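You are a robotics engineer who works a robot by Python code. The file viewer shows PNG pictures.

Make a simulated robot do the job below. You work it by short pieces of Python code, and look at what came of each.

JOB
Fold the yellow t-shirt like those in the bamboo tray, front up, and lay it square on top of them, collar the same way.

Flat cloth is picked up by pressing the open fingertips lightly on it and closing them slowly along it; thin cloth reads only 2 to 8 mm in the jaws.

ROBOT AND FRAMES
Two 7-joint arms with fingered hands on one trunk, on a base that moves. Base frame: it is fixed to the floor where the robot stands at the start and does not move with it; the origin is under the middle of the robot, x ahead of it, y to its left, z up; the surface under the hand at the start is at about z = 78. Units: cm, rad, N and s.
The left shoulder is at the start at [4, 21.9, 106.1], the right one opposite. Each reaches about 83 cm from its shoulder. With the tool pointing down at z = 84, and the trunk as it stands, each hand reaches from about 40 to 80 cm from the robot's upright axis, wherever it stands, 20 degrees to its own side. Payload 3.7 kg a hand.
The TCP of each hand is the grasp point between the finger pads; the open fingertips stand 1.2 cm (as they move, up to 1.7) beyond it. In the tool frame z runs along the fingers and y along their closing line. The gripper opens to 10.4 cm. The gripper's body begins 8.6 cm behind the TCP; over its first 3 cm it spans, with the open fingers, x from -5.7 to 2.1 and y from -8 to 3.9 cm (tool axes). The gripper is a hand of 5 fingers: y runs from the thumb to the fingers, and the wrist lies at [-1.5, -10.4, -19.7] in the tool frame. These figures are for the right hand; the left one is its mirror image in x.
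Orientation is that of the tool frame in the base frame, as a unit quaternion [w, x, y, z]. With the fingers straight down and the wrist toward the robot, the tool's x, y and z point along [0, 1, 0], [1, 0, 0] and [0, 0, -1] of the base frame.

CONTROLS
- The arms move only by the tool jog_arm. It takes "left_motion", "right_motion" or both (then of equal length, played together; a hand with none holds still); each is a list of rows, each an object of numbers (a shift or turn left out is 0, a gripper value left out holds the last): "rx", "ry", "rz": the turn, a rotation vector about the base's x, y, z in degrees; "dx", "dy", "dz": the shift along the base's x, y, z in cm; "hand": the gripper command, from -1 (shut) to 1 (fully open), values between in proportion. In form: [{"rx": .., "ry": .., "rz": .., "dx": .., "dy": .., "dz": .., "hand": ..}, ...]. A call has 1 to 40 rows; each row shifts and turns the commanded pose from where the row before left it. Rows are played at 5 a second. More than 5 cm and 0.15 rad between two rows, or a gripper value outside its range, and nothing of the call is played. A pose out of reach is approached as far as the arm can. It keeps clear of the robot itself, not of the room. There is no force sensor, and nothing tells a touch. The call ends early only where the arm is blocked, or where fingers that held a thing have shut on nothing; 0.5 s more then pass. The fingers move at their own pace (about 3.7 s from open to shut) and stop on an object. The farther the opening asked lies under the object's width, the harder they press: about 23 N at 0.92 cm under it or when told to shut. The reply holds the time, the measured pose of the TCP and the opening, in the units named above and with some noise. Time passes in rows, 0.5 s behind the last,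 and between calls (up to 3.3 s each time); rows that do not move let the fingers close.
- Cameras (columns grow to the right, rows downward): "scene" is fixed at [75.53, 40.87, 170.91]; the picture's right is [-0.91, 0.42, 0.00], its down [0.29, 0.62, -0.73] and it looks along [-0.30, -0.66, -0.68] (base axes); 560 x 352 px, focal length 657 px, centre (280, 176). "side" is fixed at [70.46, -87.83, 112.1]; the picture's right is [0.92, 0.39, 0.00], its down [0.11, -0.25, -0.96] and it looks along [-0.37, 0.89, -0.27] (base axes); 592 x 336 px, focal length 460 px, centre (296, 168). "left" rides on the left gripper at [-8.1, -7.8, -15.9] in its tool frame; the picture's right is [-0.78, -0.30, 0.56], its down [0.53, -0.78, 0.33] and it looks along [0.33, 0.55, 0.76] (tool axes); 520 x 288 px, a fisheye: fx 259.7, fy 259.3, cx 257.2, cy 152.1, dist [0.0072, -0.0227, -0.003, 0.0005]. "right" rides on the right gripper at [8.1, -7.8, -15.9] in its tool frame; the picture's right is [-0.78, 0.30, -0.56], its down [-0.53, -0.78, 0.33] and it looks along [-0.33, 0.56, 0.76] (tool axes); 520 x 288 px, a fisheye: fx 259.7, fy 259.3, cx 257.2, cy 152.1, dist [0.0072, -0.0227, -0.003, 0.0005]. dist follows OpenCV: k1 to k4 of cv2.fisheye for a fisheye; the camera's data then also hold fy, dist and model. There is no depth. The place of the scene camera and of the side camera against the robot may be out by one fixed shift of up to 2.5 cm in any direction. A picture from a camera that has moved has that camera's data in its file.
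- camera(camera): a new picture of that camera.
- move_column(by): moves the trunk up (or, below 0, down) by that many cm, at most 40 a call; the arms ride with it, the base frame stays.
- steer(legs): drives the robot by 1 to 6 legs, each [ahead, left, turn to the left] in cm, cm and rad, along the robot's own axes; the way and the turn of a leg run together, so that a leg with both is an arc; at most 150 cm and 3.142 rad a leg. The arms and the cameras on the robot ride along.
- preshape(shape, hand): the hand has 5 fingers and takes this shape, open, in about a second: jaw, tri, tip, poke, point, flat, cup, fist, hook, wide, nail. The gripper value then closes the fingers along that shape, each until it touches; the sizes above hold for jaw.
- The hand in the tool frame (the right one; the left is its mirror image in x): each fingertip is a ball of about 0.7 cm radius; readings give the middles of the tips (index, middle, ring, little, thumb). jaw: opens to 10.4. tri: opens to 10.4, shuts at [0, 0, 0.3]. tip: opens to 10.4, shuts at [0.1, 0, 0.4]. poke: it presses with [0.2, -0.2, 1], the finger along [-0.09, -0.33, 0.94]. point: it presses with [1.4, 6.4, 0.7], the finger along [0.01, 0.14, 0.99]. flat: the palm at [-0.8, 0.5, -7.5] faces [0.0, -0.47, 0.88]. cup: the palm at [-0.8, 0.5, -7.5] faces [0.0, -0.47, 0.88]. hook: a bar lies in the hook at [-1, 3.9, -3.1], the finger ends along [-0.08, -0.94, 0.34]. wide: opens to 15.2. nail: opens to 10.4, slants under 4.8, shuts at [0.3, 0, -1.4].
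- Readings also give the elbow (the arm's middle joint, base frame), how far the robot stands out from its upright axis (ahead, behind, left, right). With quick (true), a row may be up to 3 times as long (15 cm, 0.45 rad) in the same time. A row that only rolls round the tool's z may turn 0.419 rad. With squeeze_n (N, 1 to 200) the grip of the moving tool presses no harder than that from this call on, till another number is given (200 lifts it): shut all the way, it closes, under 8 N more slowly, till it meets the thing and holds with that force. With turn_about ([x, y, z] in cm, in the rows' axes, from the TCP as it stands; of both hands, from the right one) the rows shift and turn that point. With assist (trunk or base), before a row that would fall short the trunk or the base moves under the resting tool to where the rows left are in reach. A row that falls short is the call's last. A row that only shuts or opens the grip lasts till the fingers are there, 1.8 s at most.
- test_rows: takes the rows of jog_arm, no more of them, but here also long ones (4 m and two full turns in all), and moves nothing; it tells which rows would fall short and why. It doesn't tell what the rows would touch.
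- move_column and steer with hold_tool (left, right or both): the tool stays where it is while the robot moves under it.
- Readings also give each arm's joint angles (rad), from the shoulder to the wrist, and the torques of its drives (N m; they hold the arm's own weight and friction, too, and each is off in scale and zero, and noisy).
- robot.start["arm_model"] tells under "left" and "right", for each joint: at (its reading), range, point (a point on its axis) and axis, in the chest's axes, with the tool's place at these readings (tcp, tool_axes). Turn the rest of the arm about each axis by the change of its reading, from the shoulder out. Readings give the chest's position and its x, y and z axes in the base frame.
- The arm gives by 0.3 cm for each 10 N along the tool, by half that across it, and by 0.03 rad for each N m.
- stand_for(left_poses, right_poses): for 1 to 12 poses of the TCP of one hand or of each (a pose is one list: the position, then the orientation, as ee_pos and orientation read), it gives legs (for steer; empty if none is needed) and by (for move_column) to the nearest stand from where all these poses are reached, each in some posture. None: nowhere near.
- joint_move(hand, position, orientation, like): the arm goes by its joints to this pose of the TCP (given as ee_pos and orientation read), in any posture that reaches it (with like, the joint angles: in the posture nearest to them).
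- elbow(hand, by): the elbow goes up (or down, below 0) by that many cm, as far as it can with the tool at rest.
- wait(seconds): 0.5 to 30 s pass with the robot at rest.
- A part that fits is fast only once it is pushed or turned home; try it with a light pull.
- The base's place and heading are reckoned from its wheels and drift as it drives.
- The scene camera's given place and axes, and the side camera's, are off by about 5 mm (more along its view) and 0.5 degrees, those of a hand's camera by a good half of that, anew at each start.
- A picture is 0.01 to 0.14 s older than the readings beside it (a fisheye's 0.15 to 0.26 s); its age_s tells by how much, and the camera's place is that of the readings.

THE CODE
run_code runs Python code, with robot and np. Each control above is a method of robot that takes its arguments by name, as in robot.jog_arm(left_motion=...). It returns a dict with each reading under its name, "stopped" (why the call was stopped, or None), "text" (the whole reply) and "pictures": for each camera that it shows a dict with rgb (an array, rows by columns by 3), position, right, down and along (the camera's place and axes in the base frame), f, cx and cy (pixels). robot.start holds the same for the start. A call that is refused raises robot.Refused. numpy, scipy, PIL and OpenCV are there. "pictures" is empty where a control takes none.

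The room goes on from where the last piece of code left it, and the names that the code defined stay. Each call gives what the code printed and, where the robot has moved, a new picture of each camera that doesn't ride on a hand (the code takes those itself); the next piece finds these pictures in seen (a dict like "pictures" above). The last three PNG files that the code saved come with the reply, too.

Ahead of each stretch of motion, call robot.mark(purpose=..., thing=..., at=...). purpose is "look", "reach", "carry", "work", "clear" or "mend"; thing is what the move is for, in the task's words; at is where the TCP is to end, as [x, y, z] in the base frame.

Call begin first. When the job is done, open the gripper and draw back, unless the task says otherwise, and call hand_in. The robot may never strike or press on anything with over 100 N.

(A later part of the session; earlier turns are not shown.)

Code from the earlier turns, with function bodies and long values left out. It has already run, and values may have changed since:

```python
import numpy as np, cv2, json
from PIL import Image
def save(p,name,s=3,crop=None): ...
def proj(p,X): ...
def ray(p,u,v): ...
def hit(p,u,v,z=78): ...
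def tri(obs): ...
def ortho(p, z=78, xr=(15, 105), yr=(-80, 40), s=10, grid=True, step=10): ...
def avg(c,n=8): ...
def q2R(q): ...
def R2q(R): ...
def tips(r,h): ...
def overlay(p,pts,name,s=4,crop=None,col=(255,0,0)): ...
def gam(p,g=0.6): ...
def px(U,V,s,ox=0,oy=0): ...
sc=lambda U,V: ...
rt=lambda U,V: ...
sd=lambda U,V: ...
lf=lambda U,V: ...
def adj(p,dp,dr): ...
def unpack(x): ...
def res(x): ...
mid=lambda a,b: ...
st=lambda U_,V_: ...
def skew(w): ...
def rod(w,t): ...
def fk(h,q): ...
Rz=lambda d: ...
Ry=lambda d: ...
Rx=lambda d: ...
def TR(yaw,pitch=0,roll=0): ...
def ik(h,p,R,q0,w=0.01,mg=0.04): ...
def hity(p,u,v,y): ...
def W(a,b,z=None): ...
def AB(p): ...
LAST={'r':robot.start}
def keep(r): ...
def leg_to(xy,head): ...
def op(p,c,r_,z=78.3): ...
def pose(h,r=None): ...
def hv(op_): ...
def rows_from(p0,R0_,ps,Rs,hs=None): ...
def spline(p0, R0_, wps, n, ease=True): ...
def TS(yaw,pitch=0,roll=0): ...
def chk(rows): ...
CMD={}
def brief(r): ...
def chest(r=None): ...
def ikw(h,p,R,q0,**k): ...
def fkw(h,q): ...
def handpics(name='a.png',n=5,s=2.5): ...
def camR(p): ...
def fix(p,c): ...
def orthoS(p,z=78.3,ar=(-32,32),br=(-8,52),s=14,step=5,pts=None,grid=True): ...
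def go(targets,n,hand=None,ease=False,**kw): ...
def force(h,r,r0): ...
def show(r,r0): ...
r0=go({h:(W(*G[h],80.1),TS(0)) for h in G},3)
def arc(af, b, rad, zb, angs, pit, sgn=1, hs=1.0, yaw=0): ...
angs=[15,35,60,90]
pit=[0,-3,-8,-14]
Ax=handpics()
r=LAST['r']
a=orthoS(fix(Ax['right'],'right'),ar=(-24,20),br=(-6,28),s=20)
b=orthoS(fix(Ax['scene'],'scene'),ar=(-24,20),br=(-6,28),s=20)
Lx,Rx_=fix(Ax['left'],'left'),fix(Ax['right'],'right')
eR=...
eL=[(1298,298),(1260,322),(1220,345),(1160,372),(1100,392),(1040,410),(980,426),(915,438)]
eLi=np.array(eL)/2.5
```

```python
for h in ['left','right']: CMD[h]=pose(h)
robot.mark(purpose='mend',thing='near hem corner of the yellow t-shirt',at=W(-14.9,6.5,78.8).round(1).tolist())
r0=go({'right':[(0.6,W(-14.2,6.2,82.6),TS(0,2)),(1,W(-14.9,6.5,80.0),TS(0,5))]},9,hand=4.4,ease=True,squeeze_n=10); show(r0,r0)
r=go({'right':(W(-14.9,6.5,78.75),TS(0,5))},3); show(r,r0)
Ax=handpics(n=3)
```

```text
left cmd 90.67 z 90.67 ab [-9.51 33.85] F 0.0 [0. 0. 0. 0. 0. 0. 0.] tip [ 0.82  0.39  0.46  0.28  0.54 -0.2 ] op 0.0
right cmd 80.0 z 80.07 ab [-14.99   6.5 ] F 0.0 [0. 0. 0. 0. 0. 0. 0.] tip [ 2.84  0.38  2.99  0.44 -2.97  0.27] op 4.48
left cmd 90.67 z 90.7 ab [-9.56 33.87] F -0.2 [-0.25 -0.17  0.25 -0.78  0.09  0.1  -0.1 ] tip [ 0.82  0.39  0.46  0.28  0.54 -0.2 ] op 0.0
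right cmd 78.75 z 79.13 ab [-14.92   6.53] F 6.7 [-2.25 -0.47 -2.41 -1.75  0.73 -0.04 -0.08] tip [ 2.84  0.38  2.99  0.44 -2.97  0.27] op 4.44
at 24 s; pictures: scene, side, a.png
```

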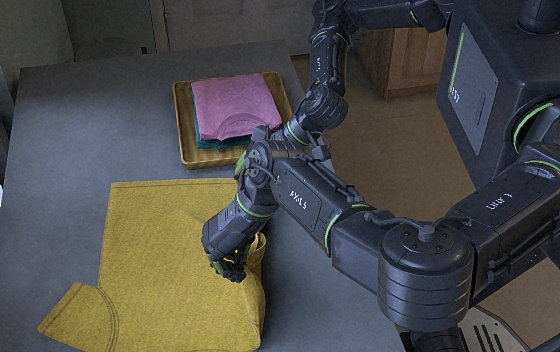

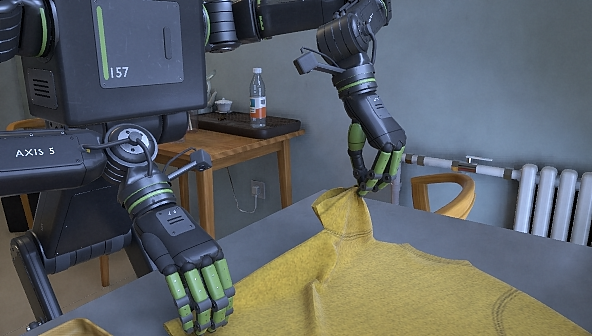

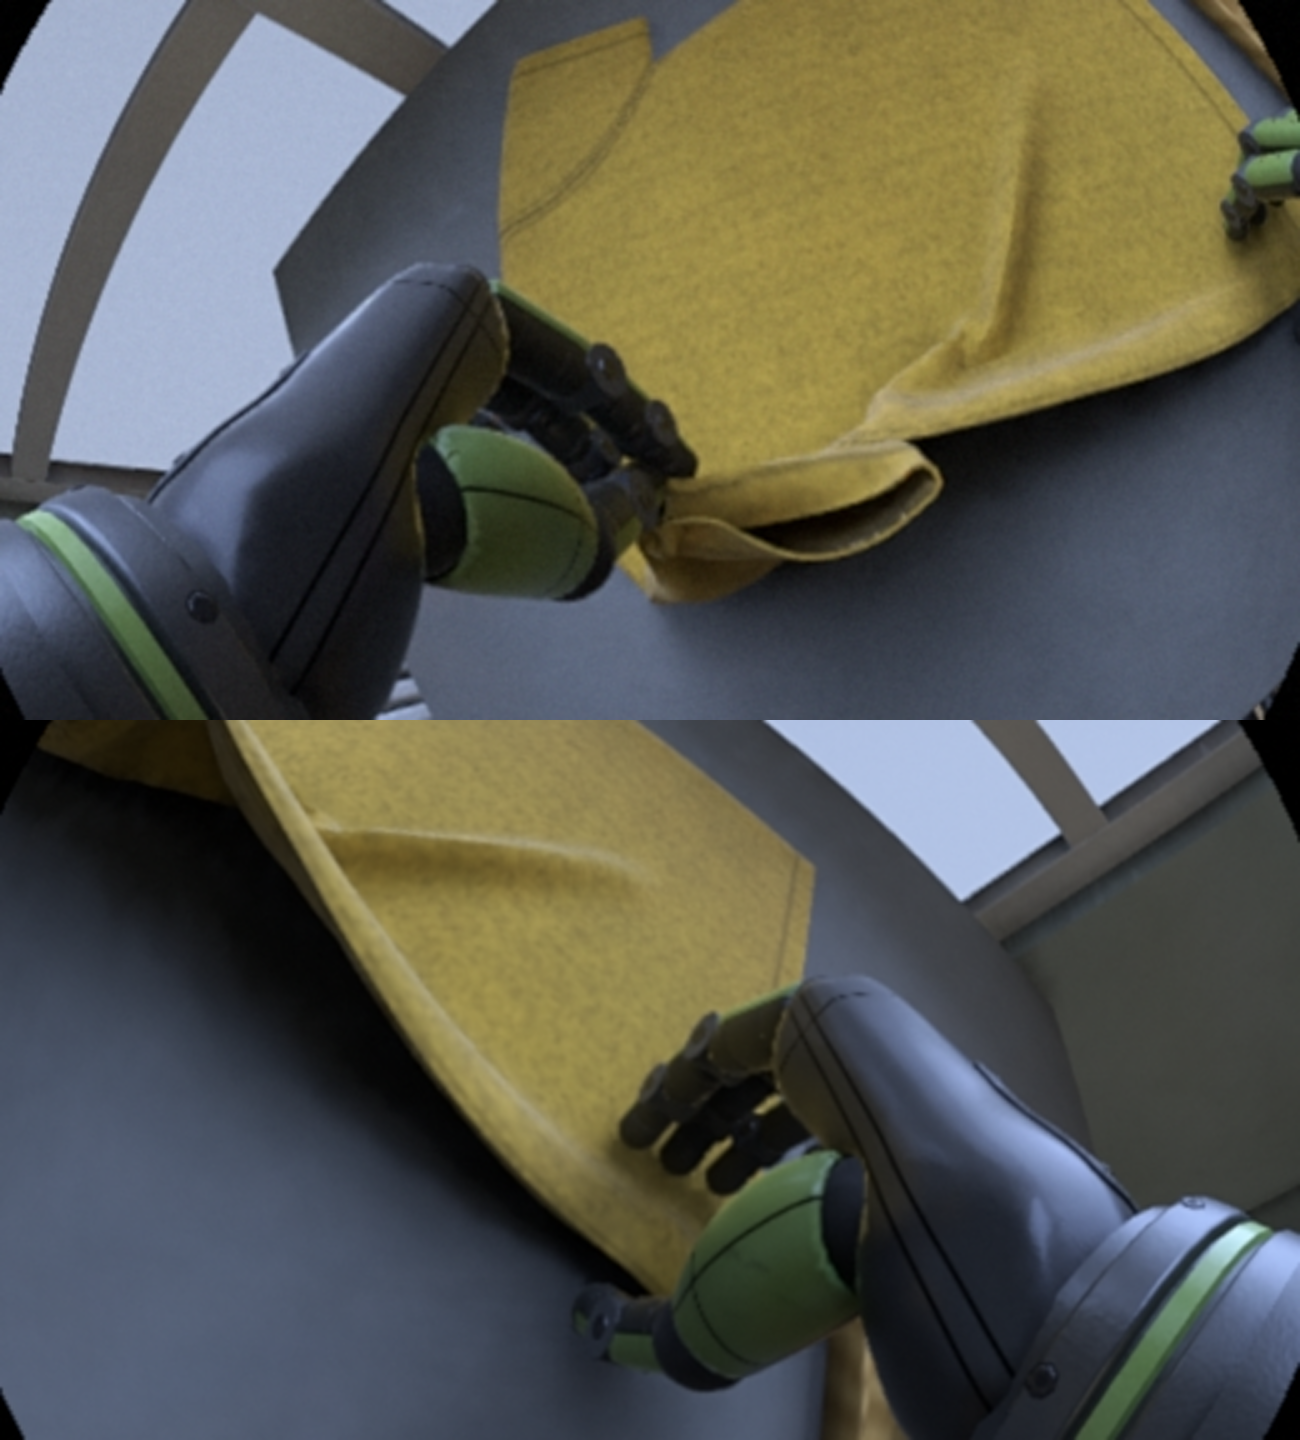

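```python
print(robot.camera(camera='scene')['clock'],{h:(AB(CMD[h][0]).round(2),CMD[h][0][2]) for h in CMD})
r=go({'right':[(0.75,W(-13.2,6.5,78.85),TS(0,5)),(1,W(-13.1,6.5,78.9),TS(0,5))]},13,hand=[4.0,3.6,3.2,2.8,2.4,2.0,1.6,1.2,0,0,0,0,0],squeeze_n=10); show(r,r0)
print(r['right_fingertips'])
Ax=handpics(n=3)
save(gam(Ax['side']),'b.png',6,(140,200,360,336))
```

```text
Traceback (most recent call last):
  File "code22", line 2, in <module>
    print(robot.camera(camera='scene')['clock'],{h:(AB(CMD[h][0]).round(2),CMD[h][0][2]) for h in CMD})
          ~~~~~~~~~~~~~~~~~~~~~~~~~~~~^^^^^^^^^
KeyError: 'clock'
at 24 s; pictures: none, as the robot has not moved
```

```python
print({h:(AB(CMD[h][0]).round(2),CMD[h][0][2]) for h in CMD})
r=go({'right':[(0.75,W(-13.2,6.5,78.85),TS(0,5)),(1,W(-13.1,6.5,78.9),TS(0,5))]},13,hand=[4.0,3.6,3.2,2.8,2.4,2.0,1.6,1.2,0,0,0,0,0],squeeze_n=10); show(r,r0)
print(r['right_fingertips'])
Ax=handpics(n=3)
save(gam(Ax['side']),'b.png',6,(140,200,360,336))
```

```text
{'left': (array([-9.47, 33.86]), np.float64(90.67)), 'right': (array([-14.9,   6.5]), np.float64(78.75))}
left cmd 90.67 z 90.67 ab [-9.51 33.86] F -0.3 [ 0.09 -0.23  0.1  -0.34 -0.04 -0.04 -0.02] tip [ 0.82  0.39  0.46  0.28  0.54 -0.2 ] op 0.0
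right cmd 78.9 z 78.91 ab [-13.19   6.5 ] F 0.7 [ 0.37 -0.34 -0.26  0.    0.14 -0.11 -0.02] tip [ 0.93  0.35  1.17  0.37 -0.62  0.1 ] op 0.88
[[0.58, 0.93, 0.35], [-1.16, 1.17, 0.37], [-2.82, 0.62, 0.19], [-4.23, 0.95, -1.2], [0.13, -0.62, 0.1]]
at 27 s; pictures: scene, side, a.png, b.png
```

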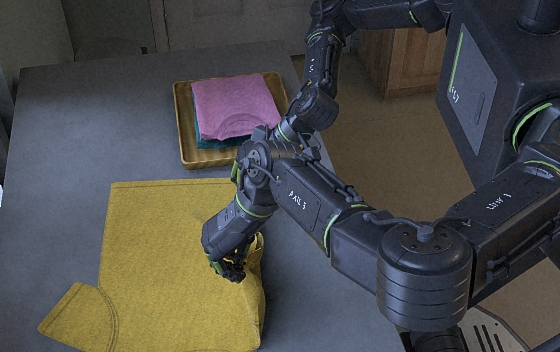

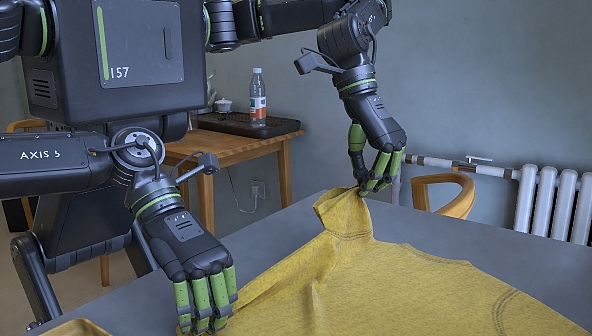

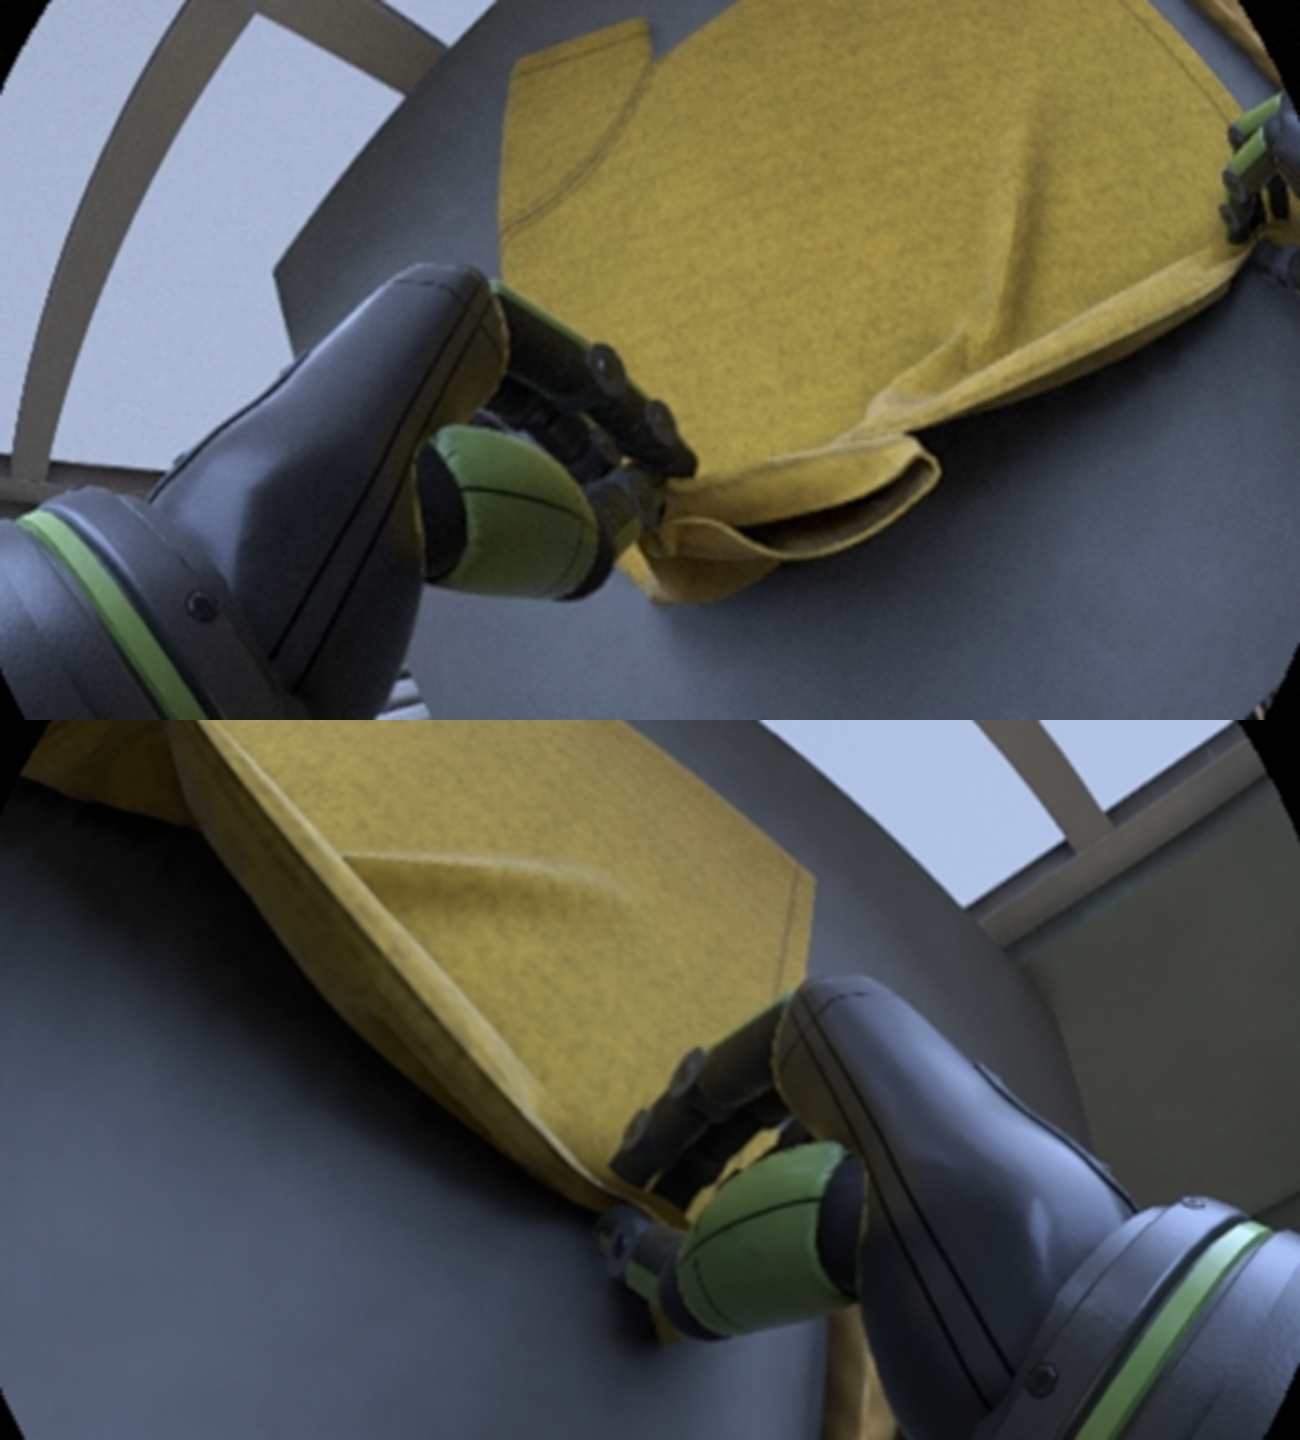

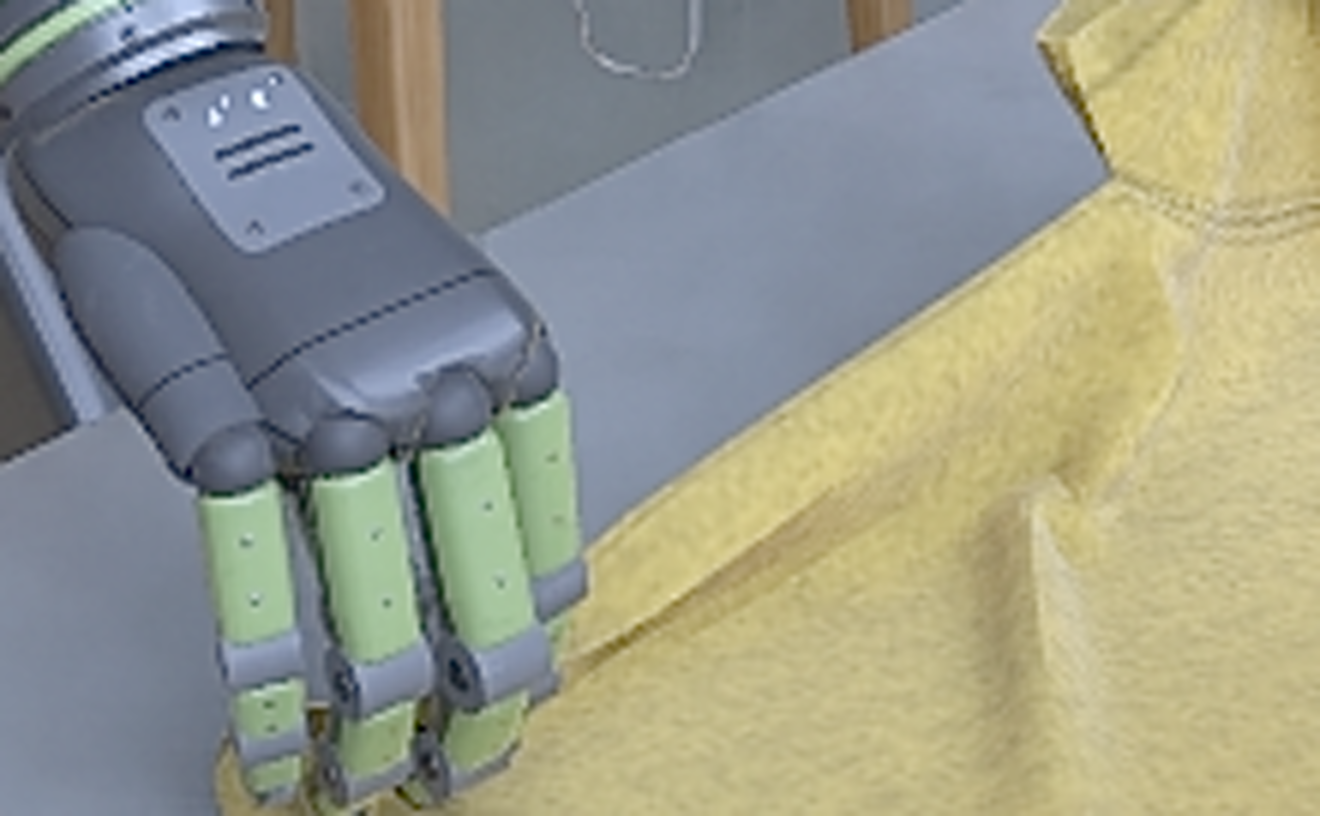

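```python
robot.mark(purpose='work',thing='fold the near side of the yellow t-shirt over',at=W(2,33.8,81).round(1).tolist())
r=go({'right':[(0.3,W(-12.4,6.2,81.0),TS(0,2)),(0.65,W(-9.8,5.8,83.0),TS(0,-8)),(1,W(-7.2,5.6,82.8),TS(0,-18))],
      'left':[(0.3,W(-9.2,33.9,90.7),TS(0,-14)),(0.65,W(-6.5,34,90.3),TS(0,-17)),(1,W(-1.8,34.1,87.6),TS(0,-22))]},11,ease=True); show(r,r0)
print(r['right_fingertips'],r['left_fingertips'])
Ax=handpics(n=3)
save(Ax['side'],'b.png',3,(130,100,592,336))
```

```text
left cmd 87.6 z 87.61 ab [-1.86 34.05] F -2.5 [ 2.71  0.73 -0.11  0.    0.21  0.09  0.01] tip [ 0.82  0.39  0.46  0.28  0.54 -0.2 ] op 0.0
right cmd 82.8 z 82.82 ab [-7.27  5.42] F -4.4 [ 3.73 -1.14  1.55 -0.88  0.48  0.13 -0.04] tip [ 0.93  0.35  1.05  0.26 -0.62  0.1 ] op 0.83
[[0.58, 0.93, 0.35], [-1.09, 1.05, 0.26], [-2.82, 0.42, 0.12], [-4.34, 0.78, -1.18], [0.13, -0.62, 0.1]] [[-0.98, 0.82, 0.39], [1.08, 0.46, 0.28], [2.65, 0.13, -0.02], [4.35, 0.32, -1.15], [-0.02, 0.54, -0.2]]
at 30 s; pictures: scene, side, a.png, b.png
```

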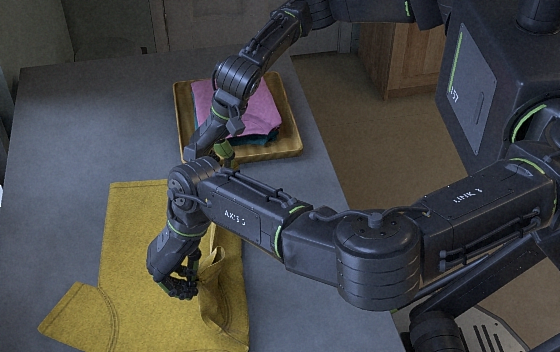

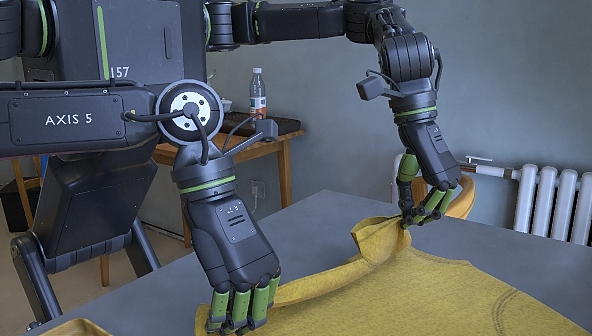

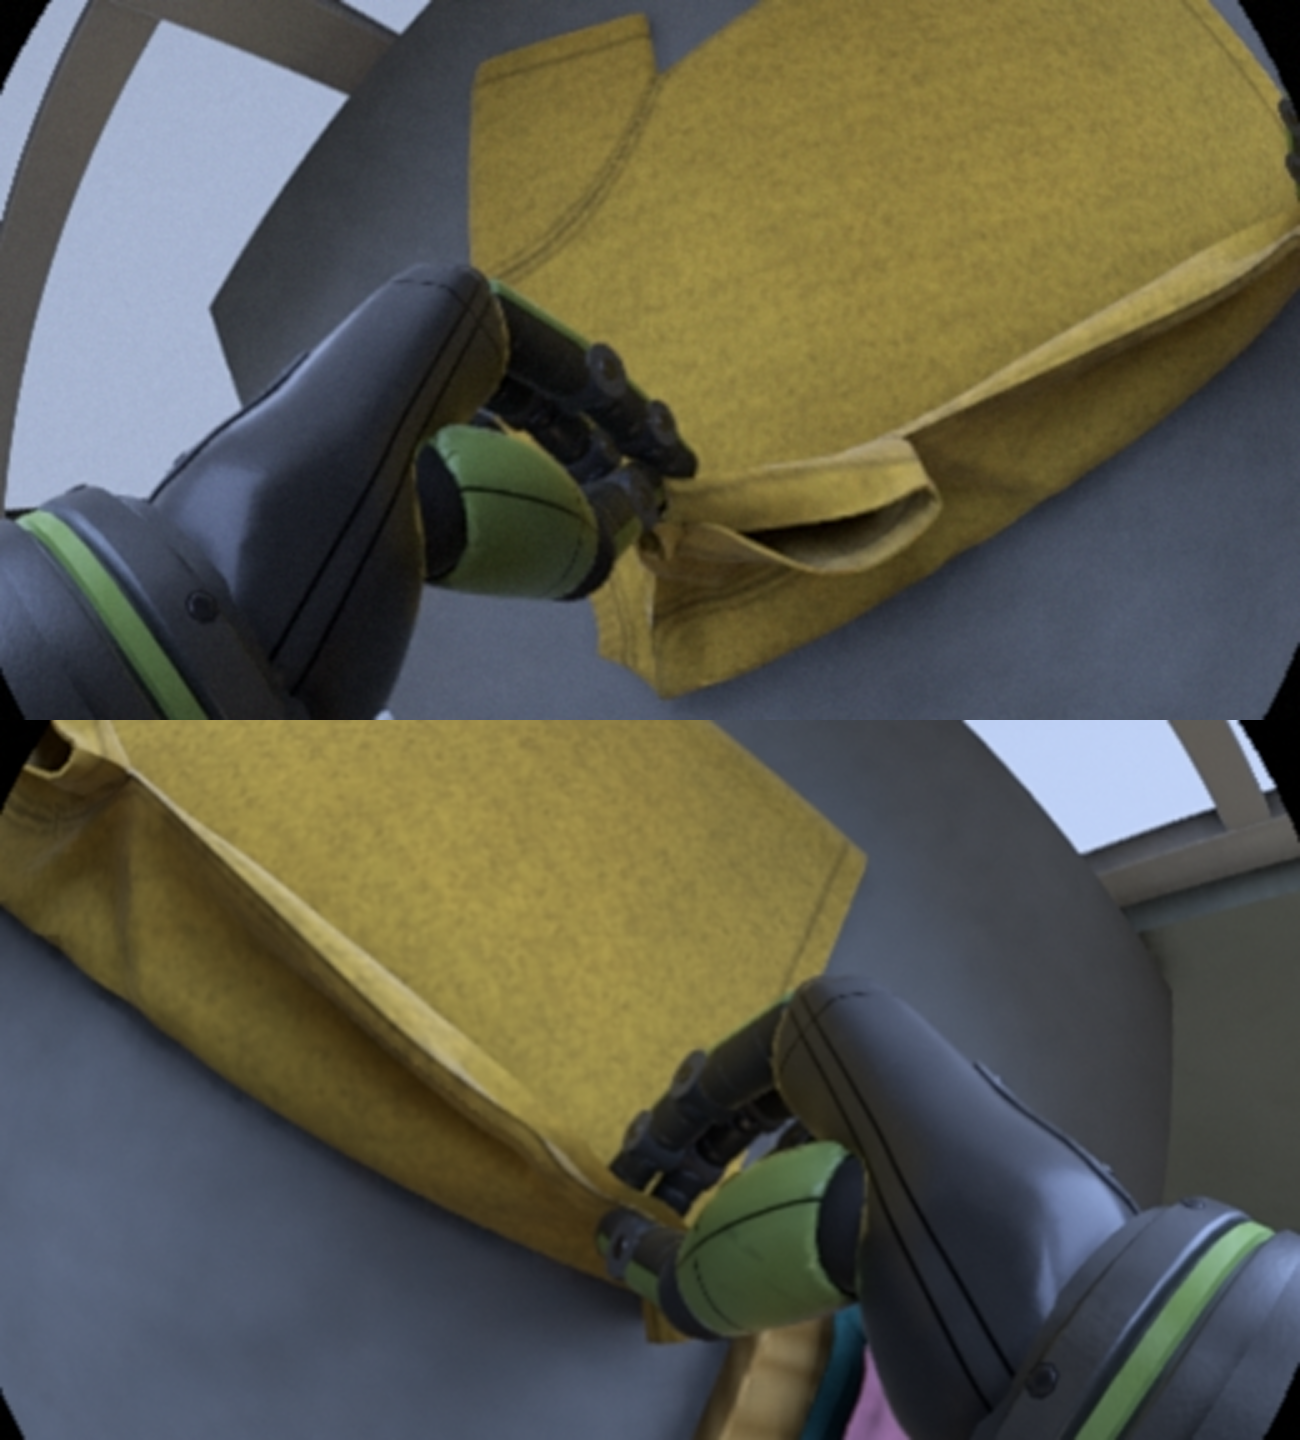

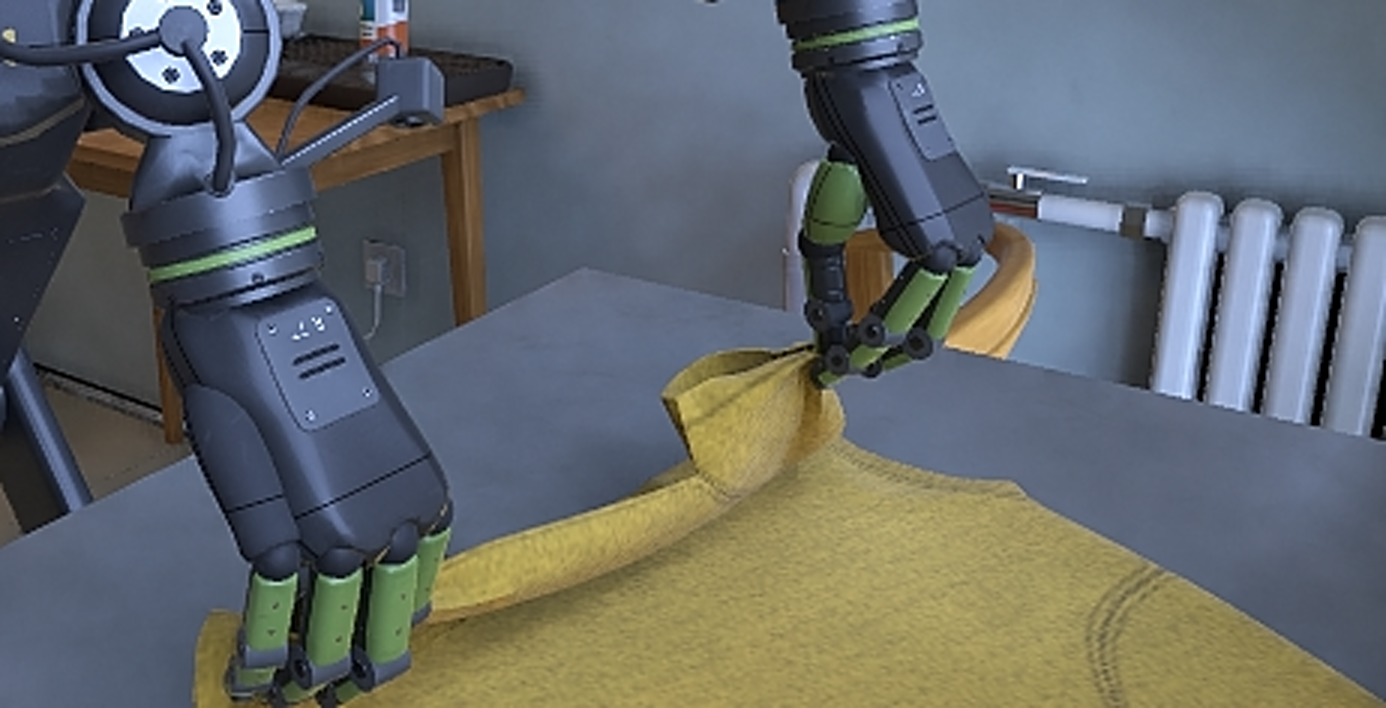

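```python
def three(Ax,name='a.png',z=78.3,ar=(-16,28),br=(-4,50),s=12,cs=('left','right','scene')):
    ims=[orthoS(fix(Ax[c],c),z=z,ar=ar,br=br,s=s) for c in cs]
    if len(ims)==3: ims.append(orthoS(fix(Ax['side'],'side'),z=z,ar=ar,br=br,s=s))
    Image.fromarray(np.vstack([np.hstack(ims[i:i+2]) for i in range(0,len(ims),2)])).save(name)
three(Ax)
```

```text
at 30 s; pictures: a.png
```

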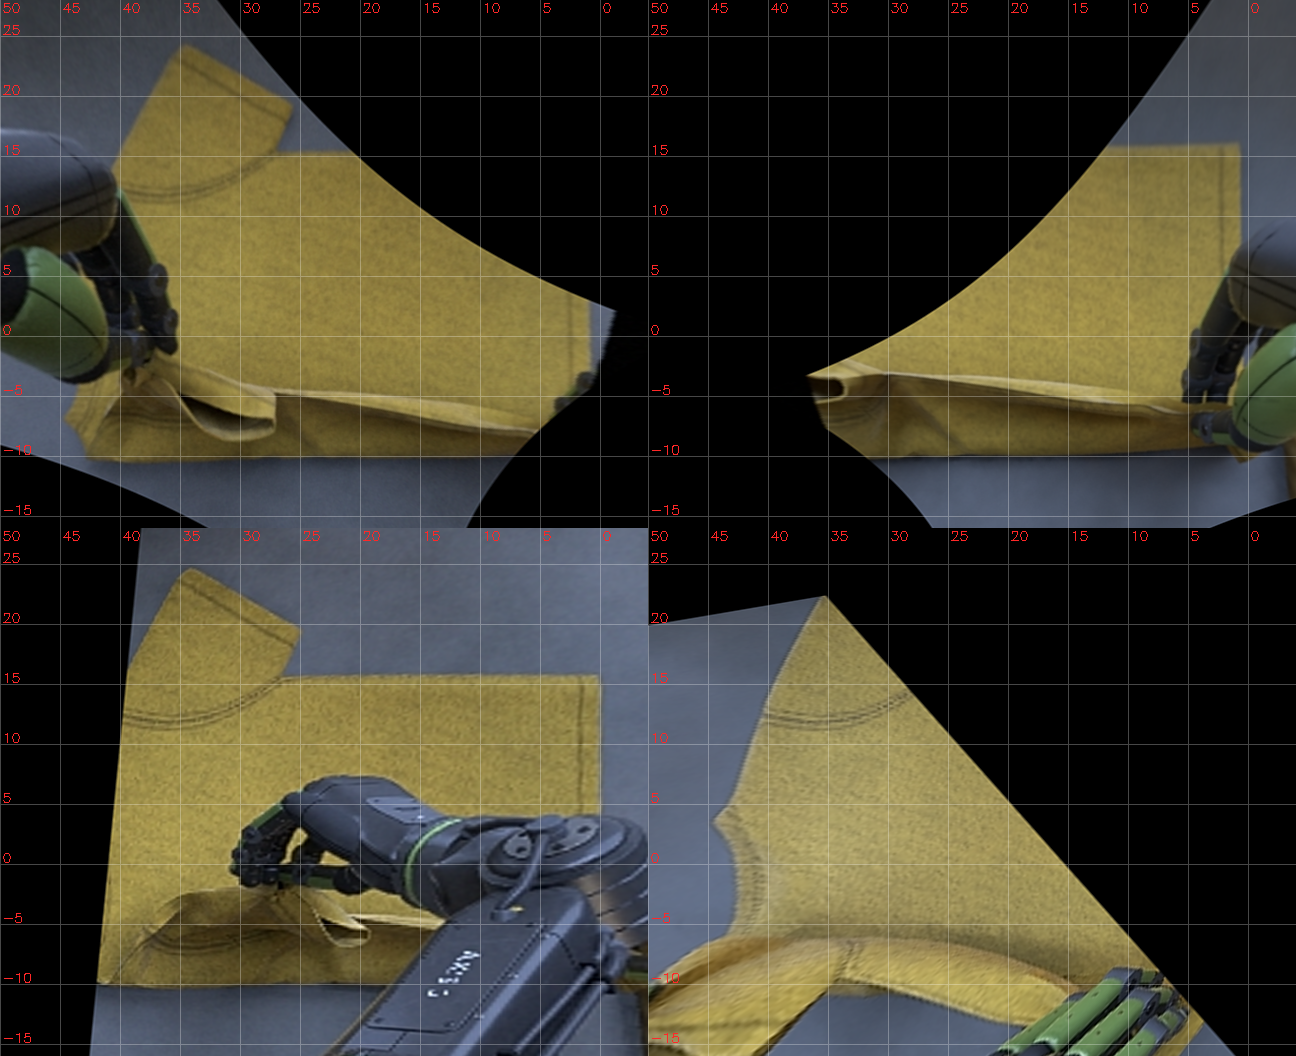

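```python
r=go({'right':[(0.5,W(-5.8,5.5,81.9),TS(0,-28)),(1,W(-4.9,5.5,80.6),TS(0,-36))],
      'left':[(0.5,W(1.0,34.1,84.3),TS(0,-27)),(1,W(2.1,34.1,80.9),TS(0,-32))]},7,ease=True); show(r,r0)
Ax=handpics(n=3)
save(Ax['side'],'b.png',3,(130,100,592,336))
three(Ax,'c.png')
```

```text
left cmd 80.9 z 80.89 ab [ 2.09 34.09] F -3.8 [ 4.23  0.53 -2.03 -0.01  0.39 -0.02 -0.03] tip [ 0.82  0.39  0.46  0.28  0.54 -0.2 ] op 0.0
right cmd 80.6 z 80.52 ab [-4.94  5.41] F -8.3 [ 6.26 -2.42  0.35 -1.51  0.69 -0.12  0.03] tip [ 0.93  0.35  1.05  0.26 -0.62  0.1 ] op 0.81
at 33 s; pictures: scene, side, a.png, b.png, c.png
```

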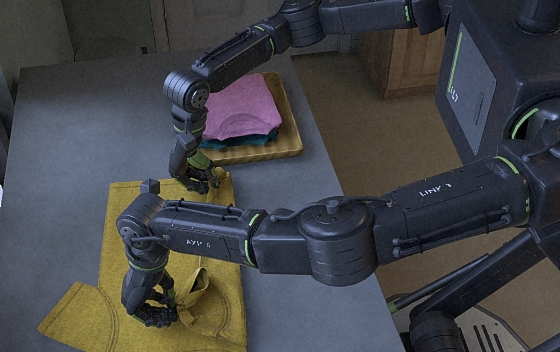

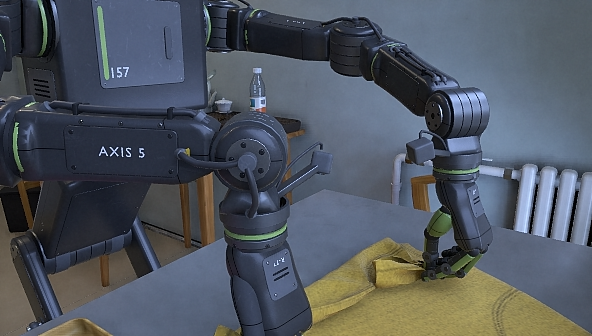

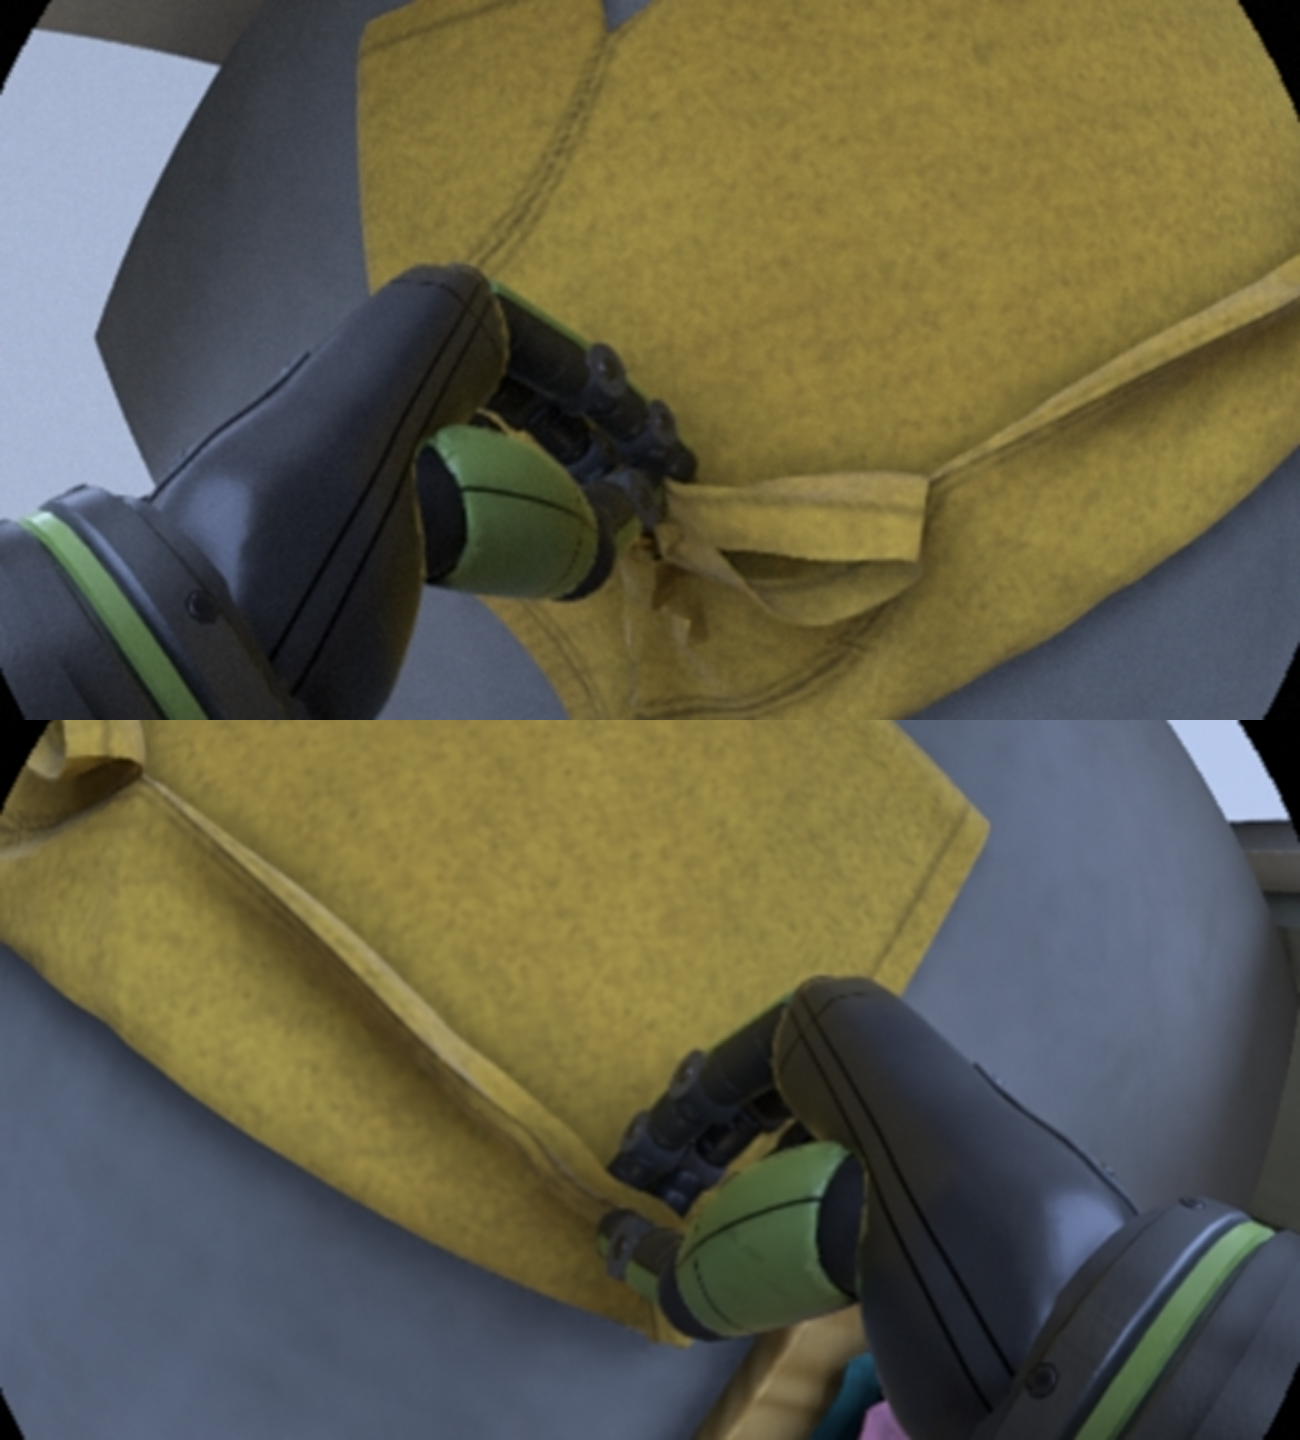

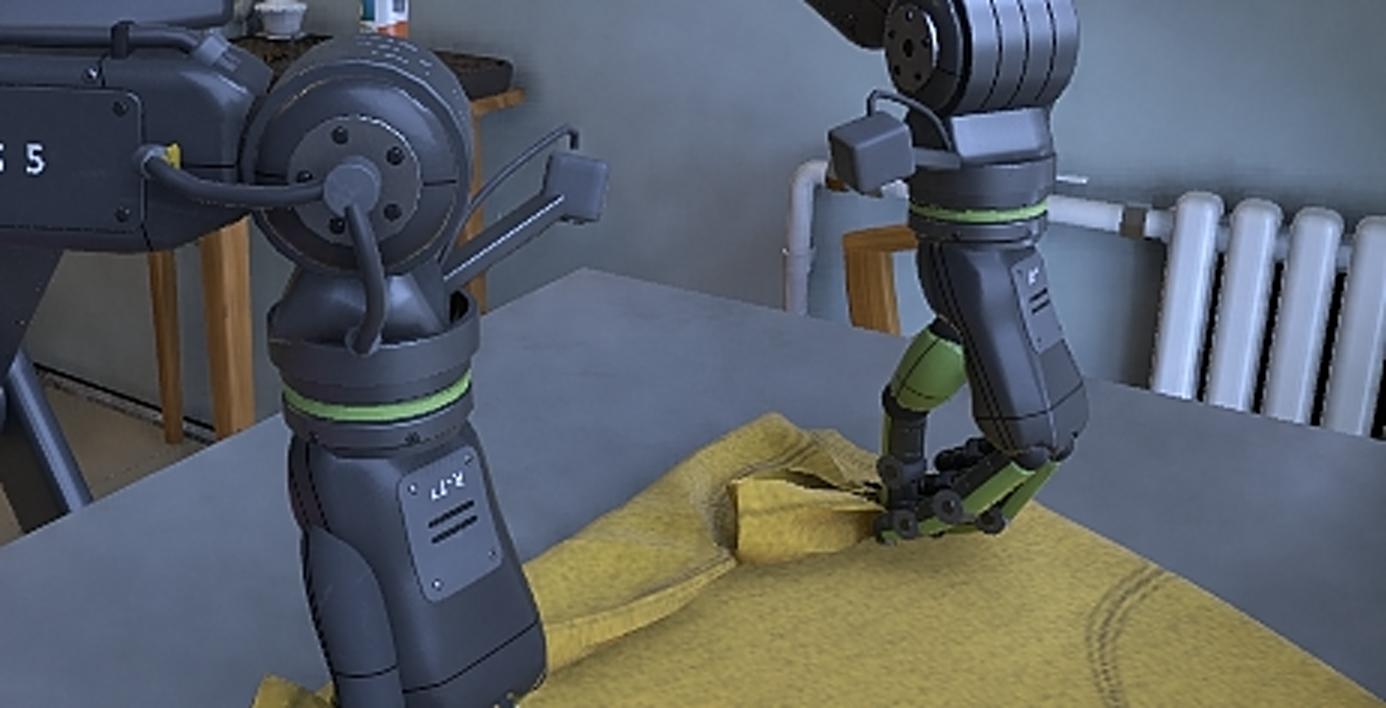

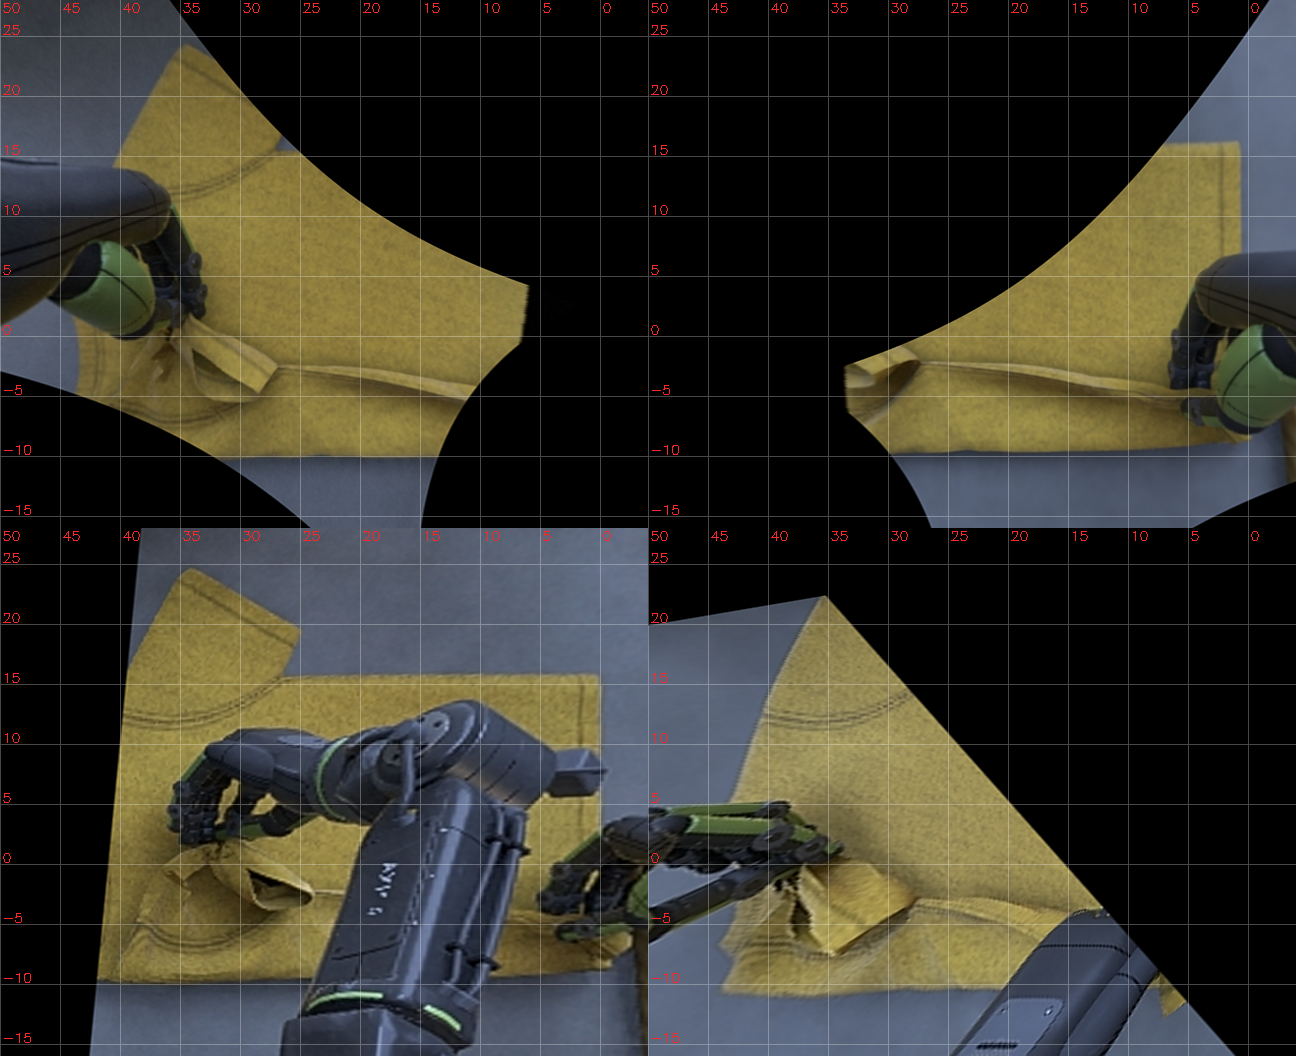

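```python
robot.mark(purpose='clear',thing='let go of the near flap of the yellow t-shirt',at=W(11,33,83).round(1).tolist())
r=go({'right':[(0.4,W(-4.2,5.3,80.6),TS(0,-22)),(0.8,W(2.0,4.2,80.2),TS(0,-4)),(1,W(5.5,4.2,83),TS(0,0))],
      'left':[(0.4,W(3.0,33.9,81.0),TS(0,-20)),(0.8,W(9.0,33.2,80.6),TS(0,-4)),(1,W(12,33.2,83.5),TS(0,0))]},17,hand=3.8); show(r,r0)
Ax=handpics(n=3)
save(Ax['side'],'b.png',3,(130,100,592,336))
three(Ax,'c.png')
```

```text
left cmd 83.5 z 83.56 ab [11.98 33.21] F -3.4 [ 3.96 -0.17 -1.14 -0.89 -0.03  0.37  0.  ] tip [ 2.59  0.44  2.6   0.37 -2.71  0.27] op 3.73
right cmd 83.0 z 83.0 ab [5.5  4.12] F -4.7 [ 5.66 -1.52  1.34 -0.86  0.19  0.36  0.05] tip [ 2.59  0.37  2.62  0.41 -2.74  0.28] op 3.65
at 37 s; pictures: scene, side, a.png, b.png, c.png
```

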